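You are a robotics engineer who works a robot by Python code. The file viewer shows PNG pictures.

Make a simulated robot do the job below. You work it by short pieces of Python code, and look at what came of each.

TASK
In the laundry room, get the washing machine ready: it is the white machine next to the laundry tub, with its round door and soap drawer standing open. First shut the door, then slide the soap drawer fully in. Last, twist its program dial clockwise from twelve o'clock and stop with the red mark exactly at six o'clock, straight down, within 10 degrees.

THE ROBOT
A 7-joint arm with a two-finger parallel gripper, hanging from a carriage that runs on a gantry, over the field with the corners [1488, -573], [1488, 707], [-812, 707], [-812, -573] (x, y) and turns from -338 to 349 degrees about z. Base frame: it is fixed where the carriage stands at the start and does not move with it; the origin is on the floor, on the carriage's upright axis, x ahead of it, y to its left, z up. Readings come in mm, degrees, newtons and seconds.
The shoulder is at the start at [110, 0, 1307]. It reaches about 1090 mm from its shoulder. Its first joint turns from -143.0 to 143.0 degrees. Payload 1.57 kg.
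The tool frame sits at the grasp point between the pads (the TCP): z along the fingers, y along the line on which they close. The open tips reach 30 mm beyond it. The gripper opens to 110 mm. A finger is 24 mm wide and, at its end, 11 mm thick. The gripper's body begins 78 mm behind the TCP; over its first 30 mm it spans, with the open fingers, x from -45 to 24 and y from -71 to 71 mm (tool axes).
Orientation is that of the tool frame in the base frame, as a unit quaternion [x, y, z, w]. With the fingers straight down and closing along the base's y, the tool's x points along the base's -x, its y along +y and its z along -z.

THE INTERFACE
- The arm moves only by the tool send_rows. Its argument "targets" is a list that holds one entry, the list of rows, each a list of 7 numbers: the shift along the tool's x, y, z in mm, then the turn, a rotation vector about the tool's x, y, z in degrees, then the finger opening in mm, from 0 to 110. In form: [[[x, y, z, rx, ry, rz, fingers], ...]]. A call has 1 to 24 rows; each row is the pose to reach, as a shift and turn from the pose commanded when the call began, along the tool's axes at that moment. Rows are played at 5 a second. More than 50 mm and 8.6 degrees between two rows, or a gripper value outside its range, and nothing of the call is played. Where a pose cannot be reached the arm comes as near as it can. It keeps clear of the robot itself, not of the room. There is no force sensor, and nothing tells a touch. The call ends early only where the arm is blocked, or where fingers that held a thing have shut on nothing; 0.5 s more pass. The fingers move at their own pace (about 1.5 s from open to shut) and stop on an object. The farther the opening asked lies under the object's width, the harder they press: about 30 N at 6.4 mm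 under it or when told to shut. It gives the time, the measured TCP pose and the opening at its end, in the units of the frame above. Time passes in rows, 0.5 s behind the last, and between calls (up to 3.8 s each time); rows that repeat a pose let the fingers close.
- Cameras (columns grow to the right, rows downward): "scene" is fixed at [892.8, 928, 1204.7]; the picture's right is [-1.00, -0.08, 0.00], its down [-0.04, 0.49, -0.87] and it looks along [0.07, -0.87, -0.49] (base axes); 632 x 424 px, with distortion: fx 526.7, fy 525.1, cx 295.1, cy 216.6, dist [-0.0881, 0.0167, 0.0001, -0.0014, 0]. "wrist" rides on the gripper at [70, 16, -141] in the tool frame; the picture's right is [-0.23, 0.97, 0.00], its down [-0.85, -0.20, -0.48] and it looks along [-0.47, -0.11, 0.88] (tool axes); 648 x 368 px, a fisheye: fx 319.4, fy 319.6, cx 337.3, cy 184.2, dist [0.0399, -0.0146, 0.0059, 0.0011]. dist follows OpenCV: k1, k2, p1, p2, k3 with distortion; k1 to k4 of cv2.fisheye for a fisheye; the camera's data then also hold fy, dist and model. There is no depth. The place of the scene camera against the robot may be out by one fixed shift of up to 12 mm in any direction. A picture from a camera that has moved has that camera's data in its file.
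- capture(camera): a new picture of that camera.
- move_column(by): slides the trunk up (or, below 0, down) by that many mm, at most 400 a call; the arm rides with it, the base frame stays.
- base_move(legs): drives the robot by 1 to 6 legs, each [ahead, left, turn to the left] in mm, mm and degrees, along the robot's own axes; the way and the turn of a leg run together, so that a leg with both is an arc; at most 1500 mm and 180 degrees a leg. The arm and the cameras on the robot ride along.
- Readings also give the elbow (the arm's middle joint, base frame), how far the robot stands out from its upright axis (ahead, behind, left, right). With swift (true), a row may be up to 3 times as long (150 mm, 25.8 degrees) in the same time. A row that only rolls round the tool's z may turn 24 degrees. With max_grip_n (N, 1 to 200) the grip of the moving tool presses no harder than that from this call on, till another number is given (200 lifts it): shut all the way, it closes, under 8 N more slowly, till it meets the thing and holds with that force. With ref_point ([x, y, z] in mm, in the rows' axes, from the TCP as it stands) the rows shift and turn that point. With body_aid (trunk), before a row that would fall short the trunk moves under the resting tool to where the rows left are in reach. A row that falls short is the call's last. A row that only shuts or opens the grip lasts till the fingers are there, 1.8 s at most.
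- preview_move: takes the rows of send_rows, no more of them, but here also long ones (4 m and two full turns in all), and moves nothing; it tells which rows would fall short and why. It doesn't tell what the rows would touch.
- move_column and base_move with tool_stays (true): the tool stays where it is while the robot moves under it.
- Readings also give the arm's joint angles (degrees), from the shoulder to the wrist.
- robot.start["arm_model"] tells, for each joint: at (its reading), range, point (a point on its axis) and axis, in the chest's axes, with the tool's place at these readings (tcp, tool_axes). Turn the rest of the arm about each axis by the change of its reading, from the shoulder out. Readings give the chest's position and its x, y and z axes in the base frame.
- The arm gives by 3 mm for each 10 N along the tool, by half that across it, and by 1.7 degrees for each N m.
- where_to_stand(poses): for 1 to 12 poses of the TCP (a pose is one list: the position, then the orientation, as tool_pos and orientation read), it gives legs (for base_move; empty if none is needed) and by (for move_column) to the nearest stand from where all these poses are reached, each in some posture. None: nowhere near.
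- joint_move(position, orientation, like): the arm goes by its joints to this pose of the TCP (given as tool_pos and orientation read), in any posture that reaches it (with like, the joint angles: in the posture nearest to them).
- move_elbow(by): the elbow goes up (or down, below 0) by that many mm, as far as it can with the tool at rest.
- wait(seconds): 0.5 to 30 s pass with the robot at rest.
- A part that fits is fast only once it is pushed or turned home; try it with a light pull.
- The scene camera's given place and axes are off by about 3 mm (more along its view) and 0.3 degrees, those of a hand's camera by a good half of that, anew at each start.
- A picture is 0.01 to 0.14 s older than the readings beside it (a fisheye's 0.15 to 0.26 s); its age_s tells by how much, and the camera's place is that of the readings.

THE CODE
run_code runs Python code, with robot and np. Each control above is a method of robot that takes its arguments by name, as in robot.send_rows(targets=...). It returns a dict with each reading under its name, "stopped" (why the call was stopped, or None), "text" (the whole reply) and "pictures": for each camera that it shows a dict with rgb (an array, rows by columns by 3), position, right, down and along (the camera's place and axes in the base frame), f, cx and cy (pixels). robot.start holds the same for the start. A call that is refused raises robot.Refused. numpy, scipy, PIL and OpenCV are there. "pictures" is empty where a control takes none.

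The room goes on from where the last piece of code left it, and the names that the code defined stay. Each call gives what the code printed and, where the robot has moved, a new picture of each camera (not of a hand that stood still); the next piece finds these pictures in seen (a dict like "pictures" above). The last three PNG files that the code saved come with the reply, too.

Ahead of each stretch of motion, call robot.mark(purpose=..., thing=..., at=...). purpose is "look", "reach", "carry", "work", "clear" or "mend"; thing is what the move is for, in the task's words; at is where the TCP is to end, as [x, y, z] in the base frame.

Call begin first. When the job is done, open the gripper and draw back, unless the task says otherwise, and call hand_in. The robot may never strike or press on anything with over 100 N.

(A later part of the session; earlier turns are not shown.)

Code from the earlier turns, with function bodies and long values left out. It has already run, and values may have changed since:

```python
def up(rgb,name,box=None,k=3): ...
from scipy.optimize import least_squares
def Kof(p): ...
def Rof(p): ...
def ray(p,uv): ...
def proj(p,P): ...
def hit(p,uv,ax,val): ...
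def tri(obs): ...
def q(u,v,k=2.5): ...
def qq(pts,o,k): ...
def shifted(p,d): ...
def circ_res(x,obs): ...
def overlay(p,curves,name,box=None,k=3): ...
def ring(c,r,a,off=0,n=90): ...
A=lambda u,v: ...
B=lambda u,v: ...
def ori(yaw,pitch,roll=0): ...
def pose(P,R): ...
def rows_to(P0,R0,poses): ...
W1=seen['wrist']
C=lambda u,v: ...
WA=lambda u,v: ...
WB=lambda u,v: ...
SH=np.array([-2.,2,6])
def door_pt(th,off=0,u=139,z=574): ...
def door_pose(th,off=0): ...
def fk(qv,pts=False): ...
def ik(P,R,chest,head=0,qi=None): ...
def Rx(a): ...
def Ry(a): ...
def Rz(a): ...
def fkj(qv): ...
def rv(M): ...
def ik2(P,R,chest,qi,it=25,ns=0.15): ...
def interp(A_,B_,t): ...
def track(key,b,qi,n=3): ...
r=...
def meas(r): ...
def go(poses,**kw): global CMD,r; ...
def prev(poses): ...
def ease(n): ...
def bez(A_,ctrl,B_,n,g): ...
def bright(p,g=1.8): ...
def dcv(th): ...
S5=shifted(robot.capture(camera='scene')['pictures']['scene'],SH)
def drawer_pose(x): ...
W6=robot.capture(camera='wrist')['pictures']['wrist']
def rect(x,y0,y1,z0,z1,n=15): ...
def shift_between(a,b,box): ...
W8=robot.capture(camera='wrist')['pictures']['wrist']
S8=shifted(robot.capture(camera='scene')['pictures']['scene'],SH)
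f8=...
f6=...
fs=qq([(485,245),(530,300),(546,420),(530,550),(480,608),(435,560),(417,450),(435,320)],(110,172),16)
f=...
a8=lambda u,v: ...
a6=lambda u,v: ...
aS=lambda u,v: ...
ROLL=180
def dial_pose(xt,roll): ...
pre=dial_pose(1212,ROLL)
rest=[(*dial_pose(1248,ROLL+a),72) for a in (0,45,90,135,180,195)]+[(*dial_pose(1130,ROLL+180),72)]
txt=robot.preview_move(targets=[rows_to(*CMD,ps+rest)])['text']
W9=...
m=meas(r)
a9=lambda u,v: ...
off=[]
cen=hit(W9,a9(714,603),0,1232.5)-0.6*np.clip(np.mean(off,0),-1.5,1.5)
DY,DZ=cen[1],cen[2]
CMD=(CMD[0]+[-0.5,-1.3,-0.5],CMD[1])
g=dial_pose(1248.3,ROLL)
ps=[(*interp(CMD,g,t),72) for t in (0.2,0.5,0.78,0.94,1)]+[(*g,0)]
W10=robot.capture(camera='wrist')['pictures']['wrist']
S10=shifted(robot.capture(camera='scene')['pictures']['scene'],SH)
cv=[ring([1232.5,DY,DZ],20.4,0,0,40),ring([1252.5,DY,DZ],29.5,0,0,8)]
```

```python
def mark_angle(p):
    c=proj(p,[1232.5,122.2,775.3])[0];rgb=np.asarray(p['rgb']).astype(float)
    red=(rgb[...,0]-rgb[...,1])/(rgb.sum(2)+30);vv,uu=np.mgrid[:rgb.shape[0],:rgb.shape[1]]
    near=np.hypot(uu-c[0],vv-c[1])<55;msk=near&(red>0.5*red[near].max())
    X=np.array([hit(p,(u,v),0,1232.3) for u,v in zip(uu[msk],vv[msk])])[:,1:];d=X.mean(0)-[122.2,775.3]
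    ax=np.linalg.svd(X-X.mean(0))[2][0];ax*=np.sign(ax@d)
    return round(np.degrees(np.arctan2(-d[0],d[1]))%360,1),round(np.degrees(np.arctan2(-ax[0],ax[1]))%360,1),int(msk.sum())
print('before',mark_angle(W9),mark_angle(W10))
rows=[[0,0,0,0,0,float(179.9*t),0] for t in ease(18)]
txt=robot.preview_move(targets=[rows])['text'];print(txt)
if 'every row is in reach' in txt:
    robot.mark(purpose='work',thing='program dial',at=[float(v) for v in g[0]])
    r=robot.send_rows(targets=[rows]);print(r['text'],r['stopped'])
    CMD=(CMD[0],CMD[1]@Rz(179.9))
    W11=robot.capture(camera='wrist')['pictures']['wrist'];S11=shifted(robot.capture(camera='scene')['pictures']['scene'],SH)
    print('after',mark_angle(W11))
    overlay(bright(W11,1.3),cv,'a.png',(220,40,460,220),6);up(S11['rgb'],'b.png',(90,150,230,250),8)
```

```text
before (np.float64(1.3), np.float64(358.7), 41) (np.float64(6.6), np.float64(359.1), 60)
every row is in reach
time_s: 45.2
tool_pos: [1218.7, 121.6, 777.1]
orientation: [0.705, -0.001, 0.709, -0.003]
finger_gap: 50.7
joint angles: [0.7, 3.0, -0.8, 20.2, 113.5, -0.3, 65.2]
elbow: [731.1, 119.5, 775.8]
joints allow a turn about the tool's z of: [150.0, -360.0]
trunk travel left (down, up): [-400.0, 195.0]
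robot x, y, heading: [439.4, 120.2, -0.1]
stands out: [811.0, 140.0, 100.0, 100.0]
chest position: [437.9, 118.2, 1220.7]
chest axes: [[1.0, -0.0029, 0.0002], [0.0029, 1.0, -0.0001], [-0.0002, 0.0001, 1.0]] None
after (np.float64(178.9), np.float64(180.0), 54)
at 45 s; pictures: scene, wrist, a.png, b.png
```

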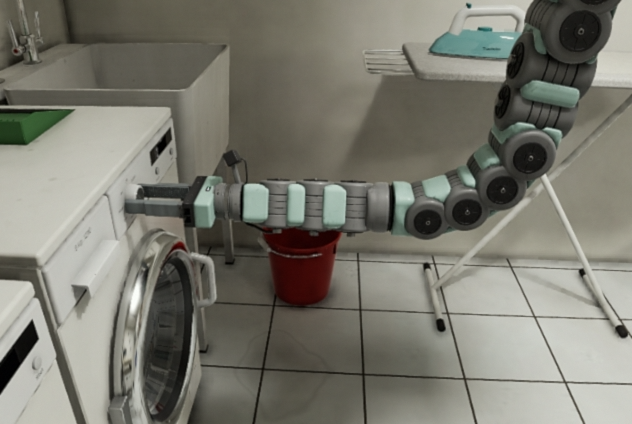

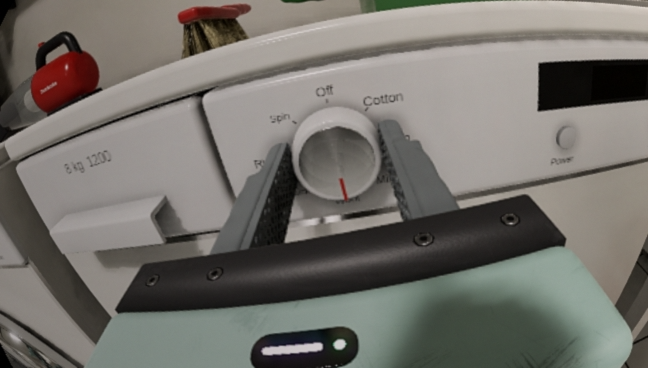

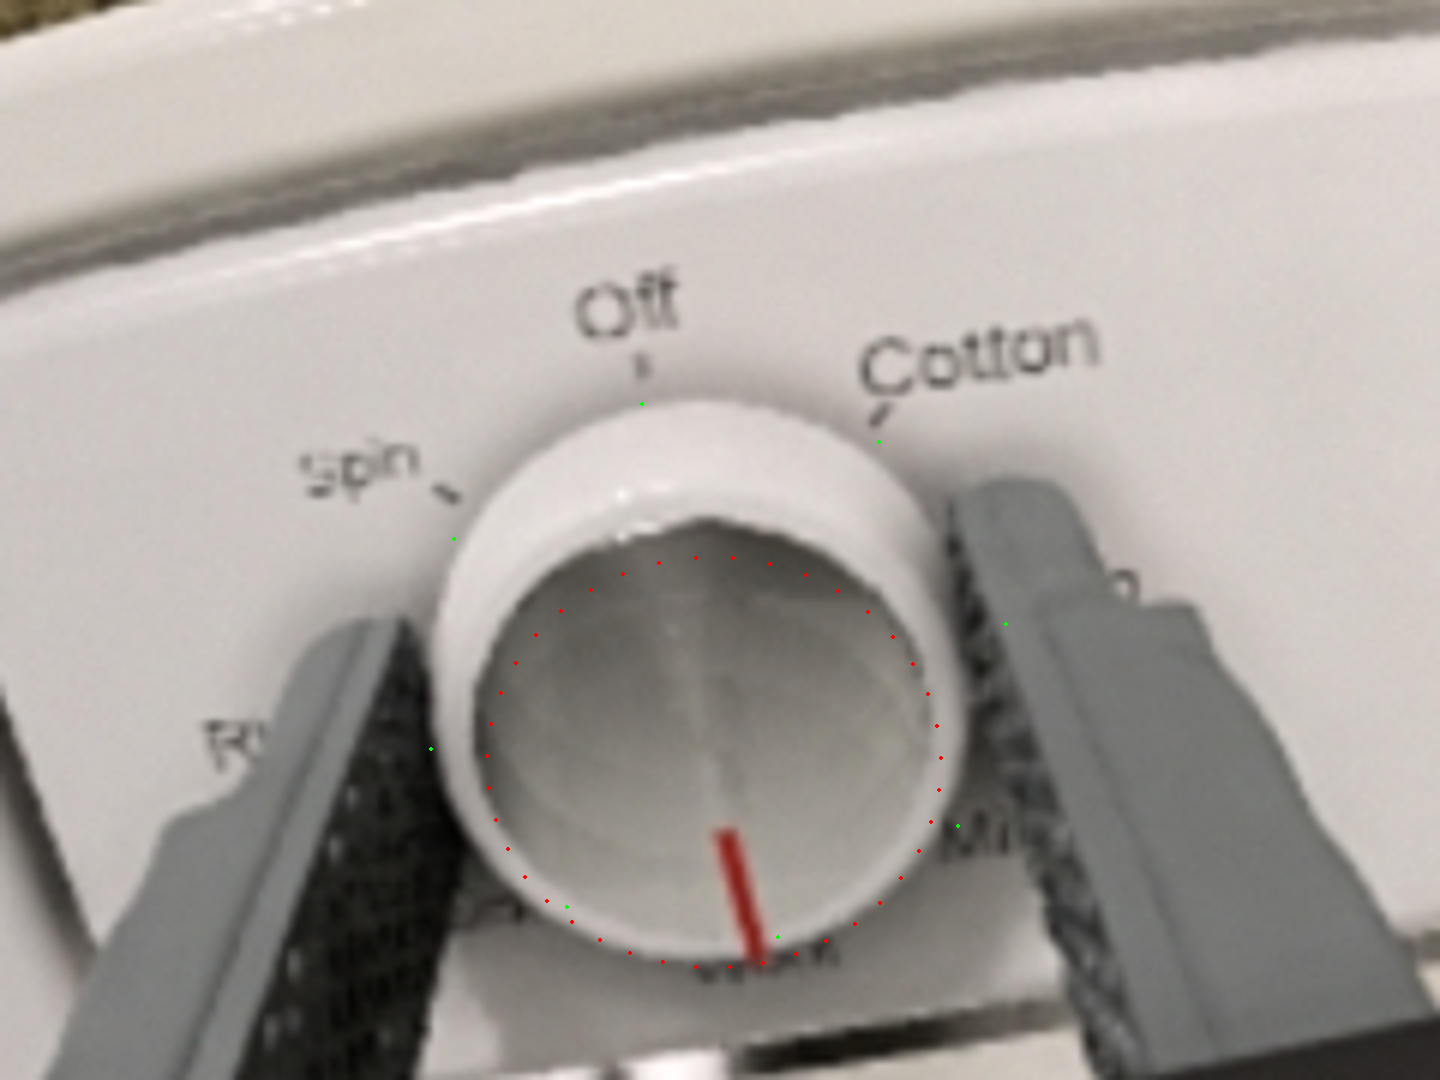

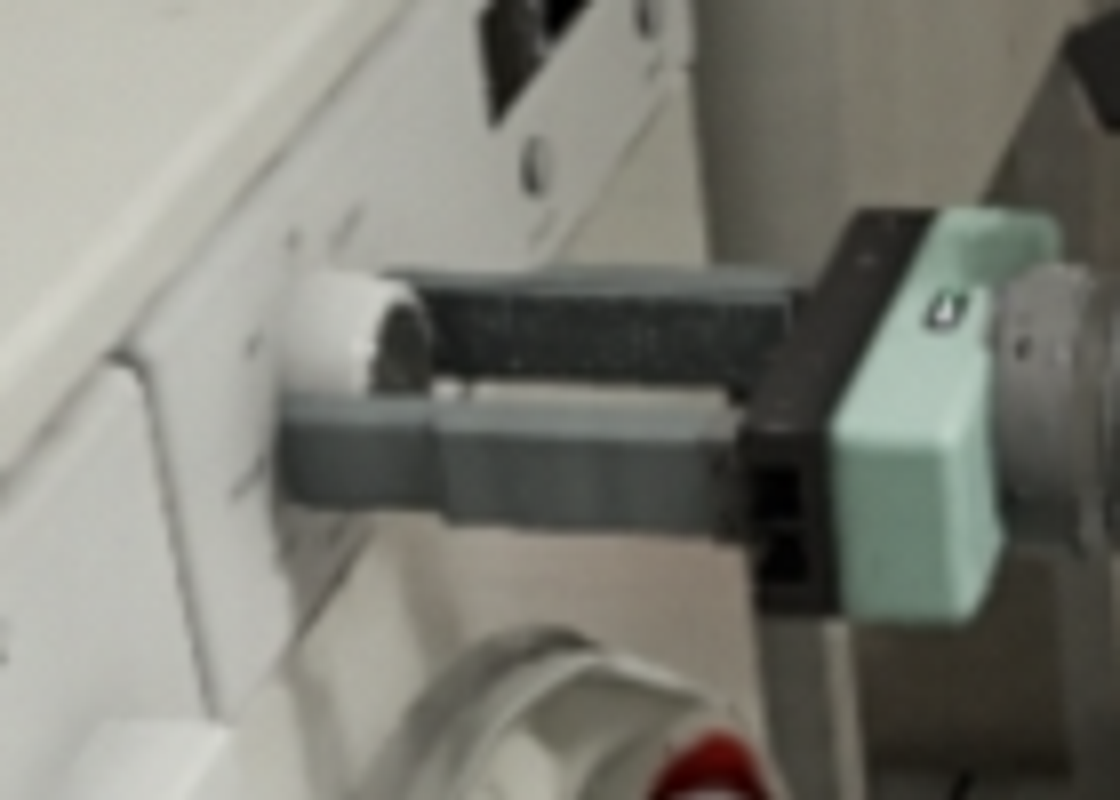

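```python
rows=[[0,0,0,0,0,0,76]]+[[0,0,float(-160*t),0,0,0,90] for t in ease(8)]
txt=robot.preview_move(targets=[rows])['text'];print(txt)
if 'every row is in reach' in txt:
    robot.mark(purpose='clear',thing='program dial',at=[float(v) for v in g[0]-[160,0,0]])
    r=robot.send_rows(targets=[rows]);print(r['text'],r['stopped'])
    W12=robot.capture(camera='wrist')['pictures']['wrist'];S12=shifted(robot.capture(camera='scene')['pictures']['scene'],SH)
    print('mark',mark_angle(W12),'door',shift_between(S5,S12,(178,310,198,370)),'drawer',shift_between(S8,S12,(66,275,96,300)))
    up(W12['rgb'],'a.png',None,2.4);up(S12['rgb'],'b.png',None,2.4)
```

```text
every row is in reach
time_s: 47.8
tool_pos: [1058.2, 123.3, 776.8]
orientation: [0.708, 0.002, 0.707, -0.003]
finger_gap: 90.0
joint angles: [-6.0, -6.5, 4.3, 28.2, 118.8, 3.2, 69.4]
elbow: [572.7, 91.8, 768.0]
joints allow a turn about the tool's z of: [150.0, -290.0]
trunk travel left (down, up): [-400.0, 195.0]
robot x, y, heading: [439.4, 120.2, -0.1]
stands out: [651.0, 140.0, 100.0, 100.0]
chest position: [437.7, 118.4, 1220.6]
chest axes: [[1.0, -0.0029, -0.0001], [0.0029, 1.0, 0.0001], [0.0001, -0.0001, 1.0]] None
mark (np.float64(184.0), np.float64(182.4), 32) door (0.99, [0.029999999329447746, -0.23000000417232513]) drawer (0.97, [-0.14000000059604645, -0.029999999329447746])
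at 48 s; pictures: scene, wrist, a.png, b.png
```

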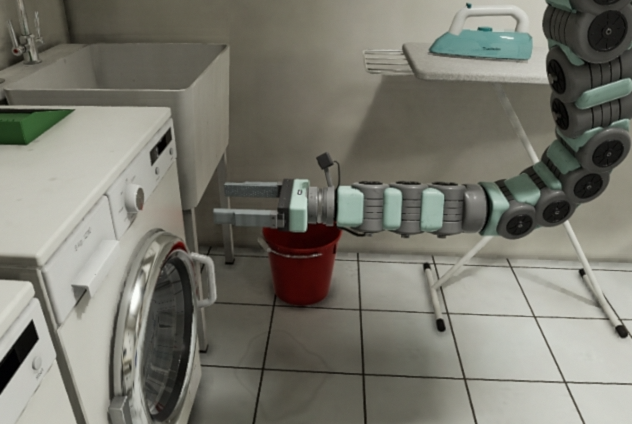

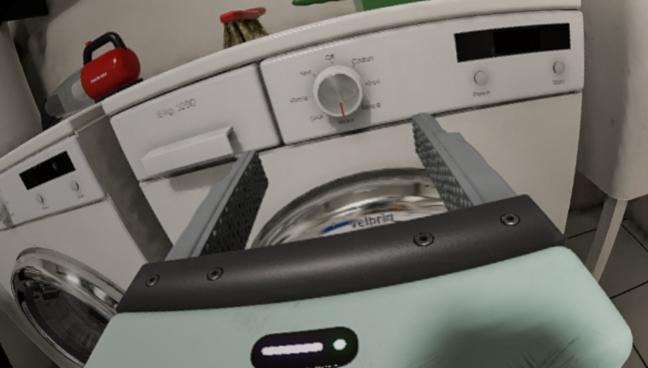

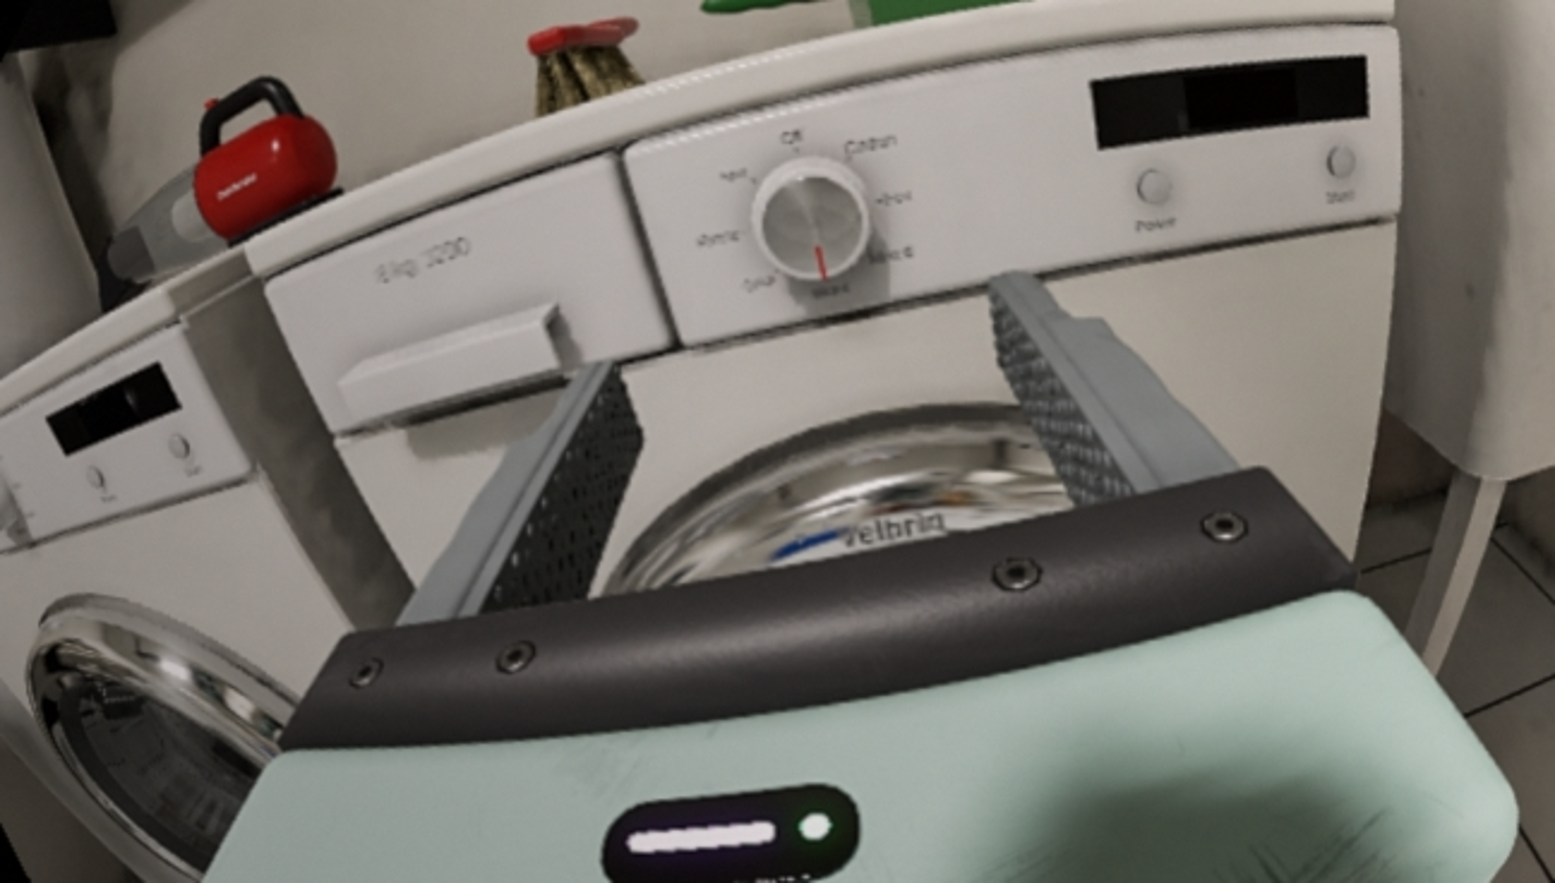

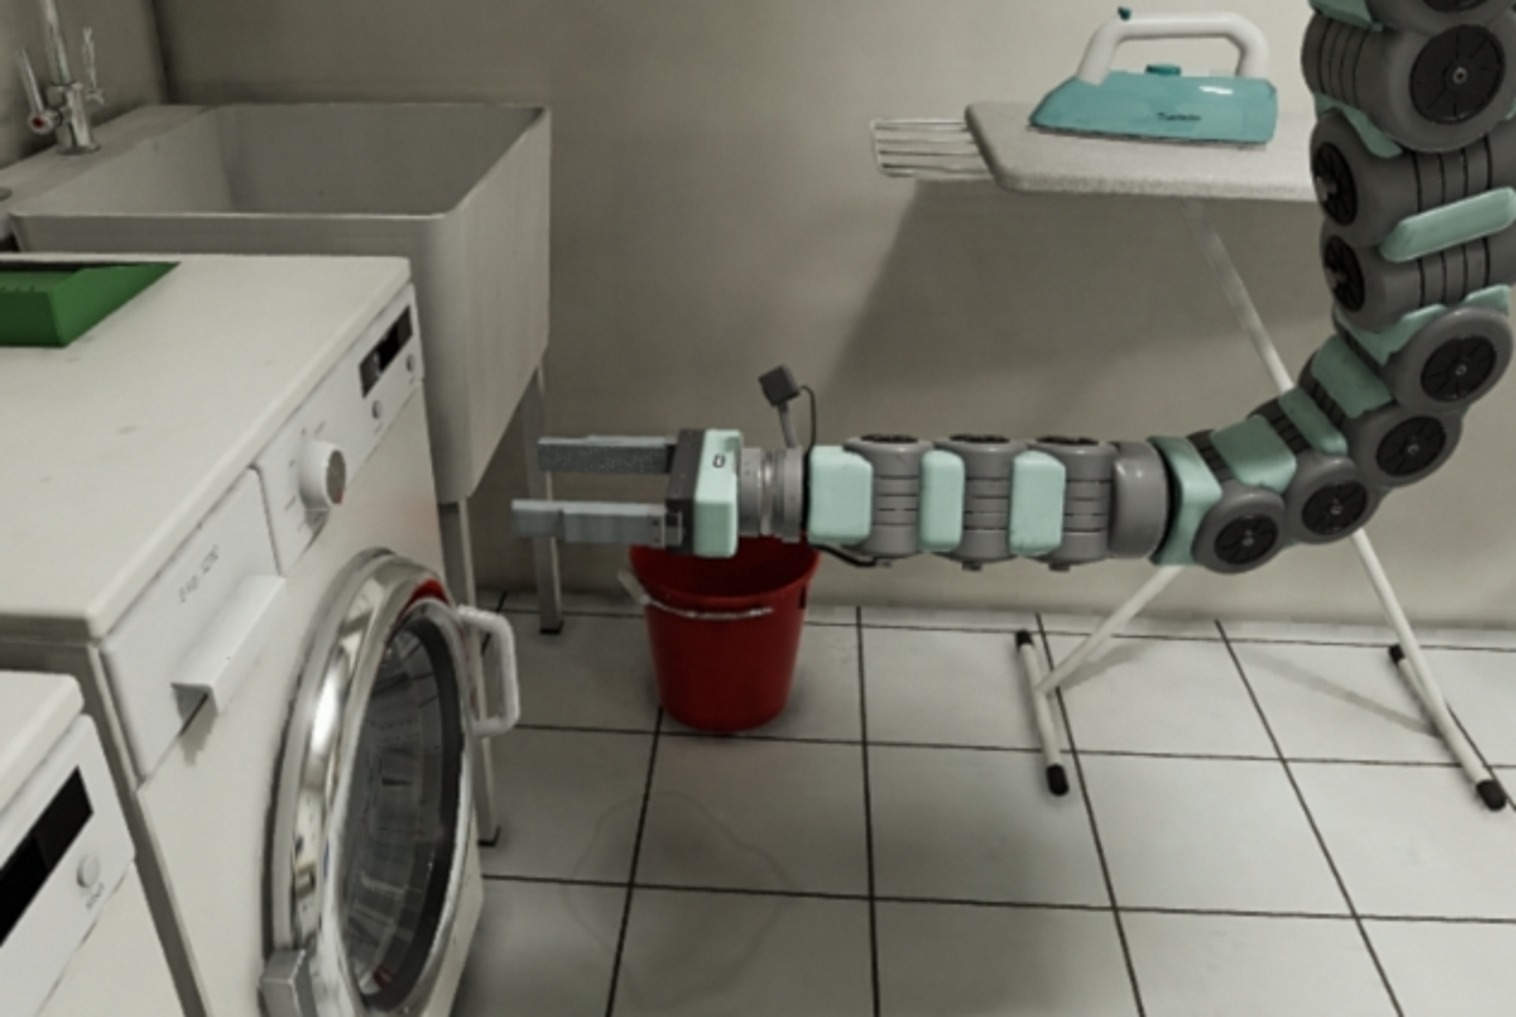

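Request:
hand_in()

```text
Handed in.
```

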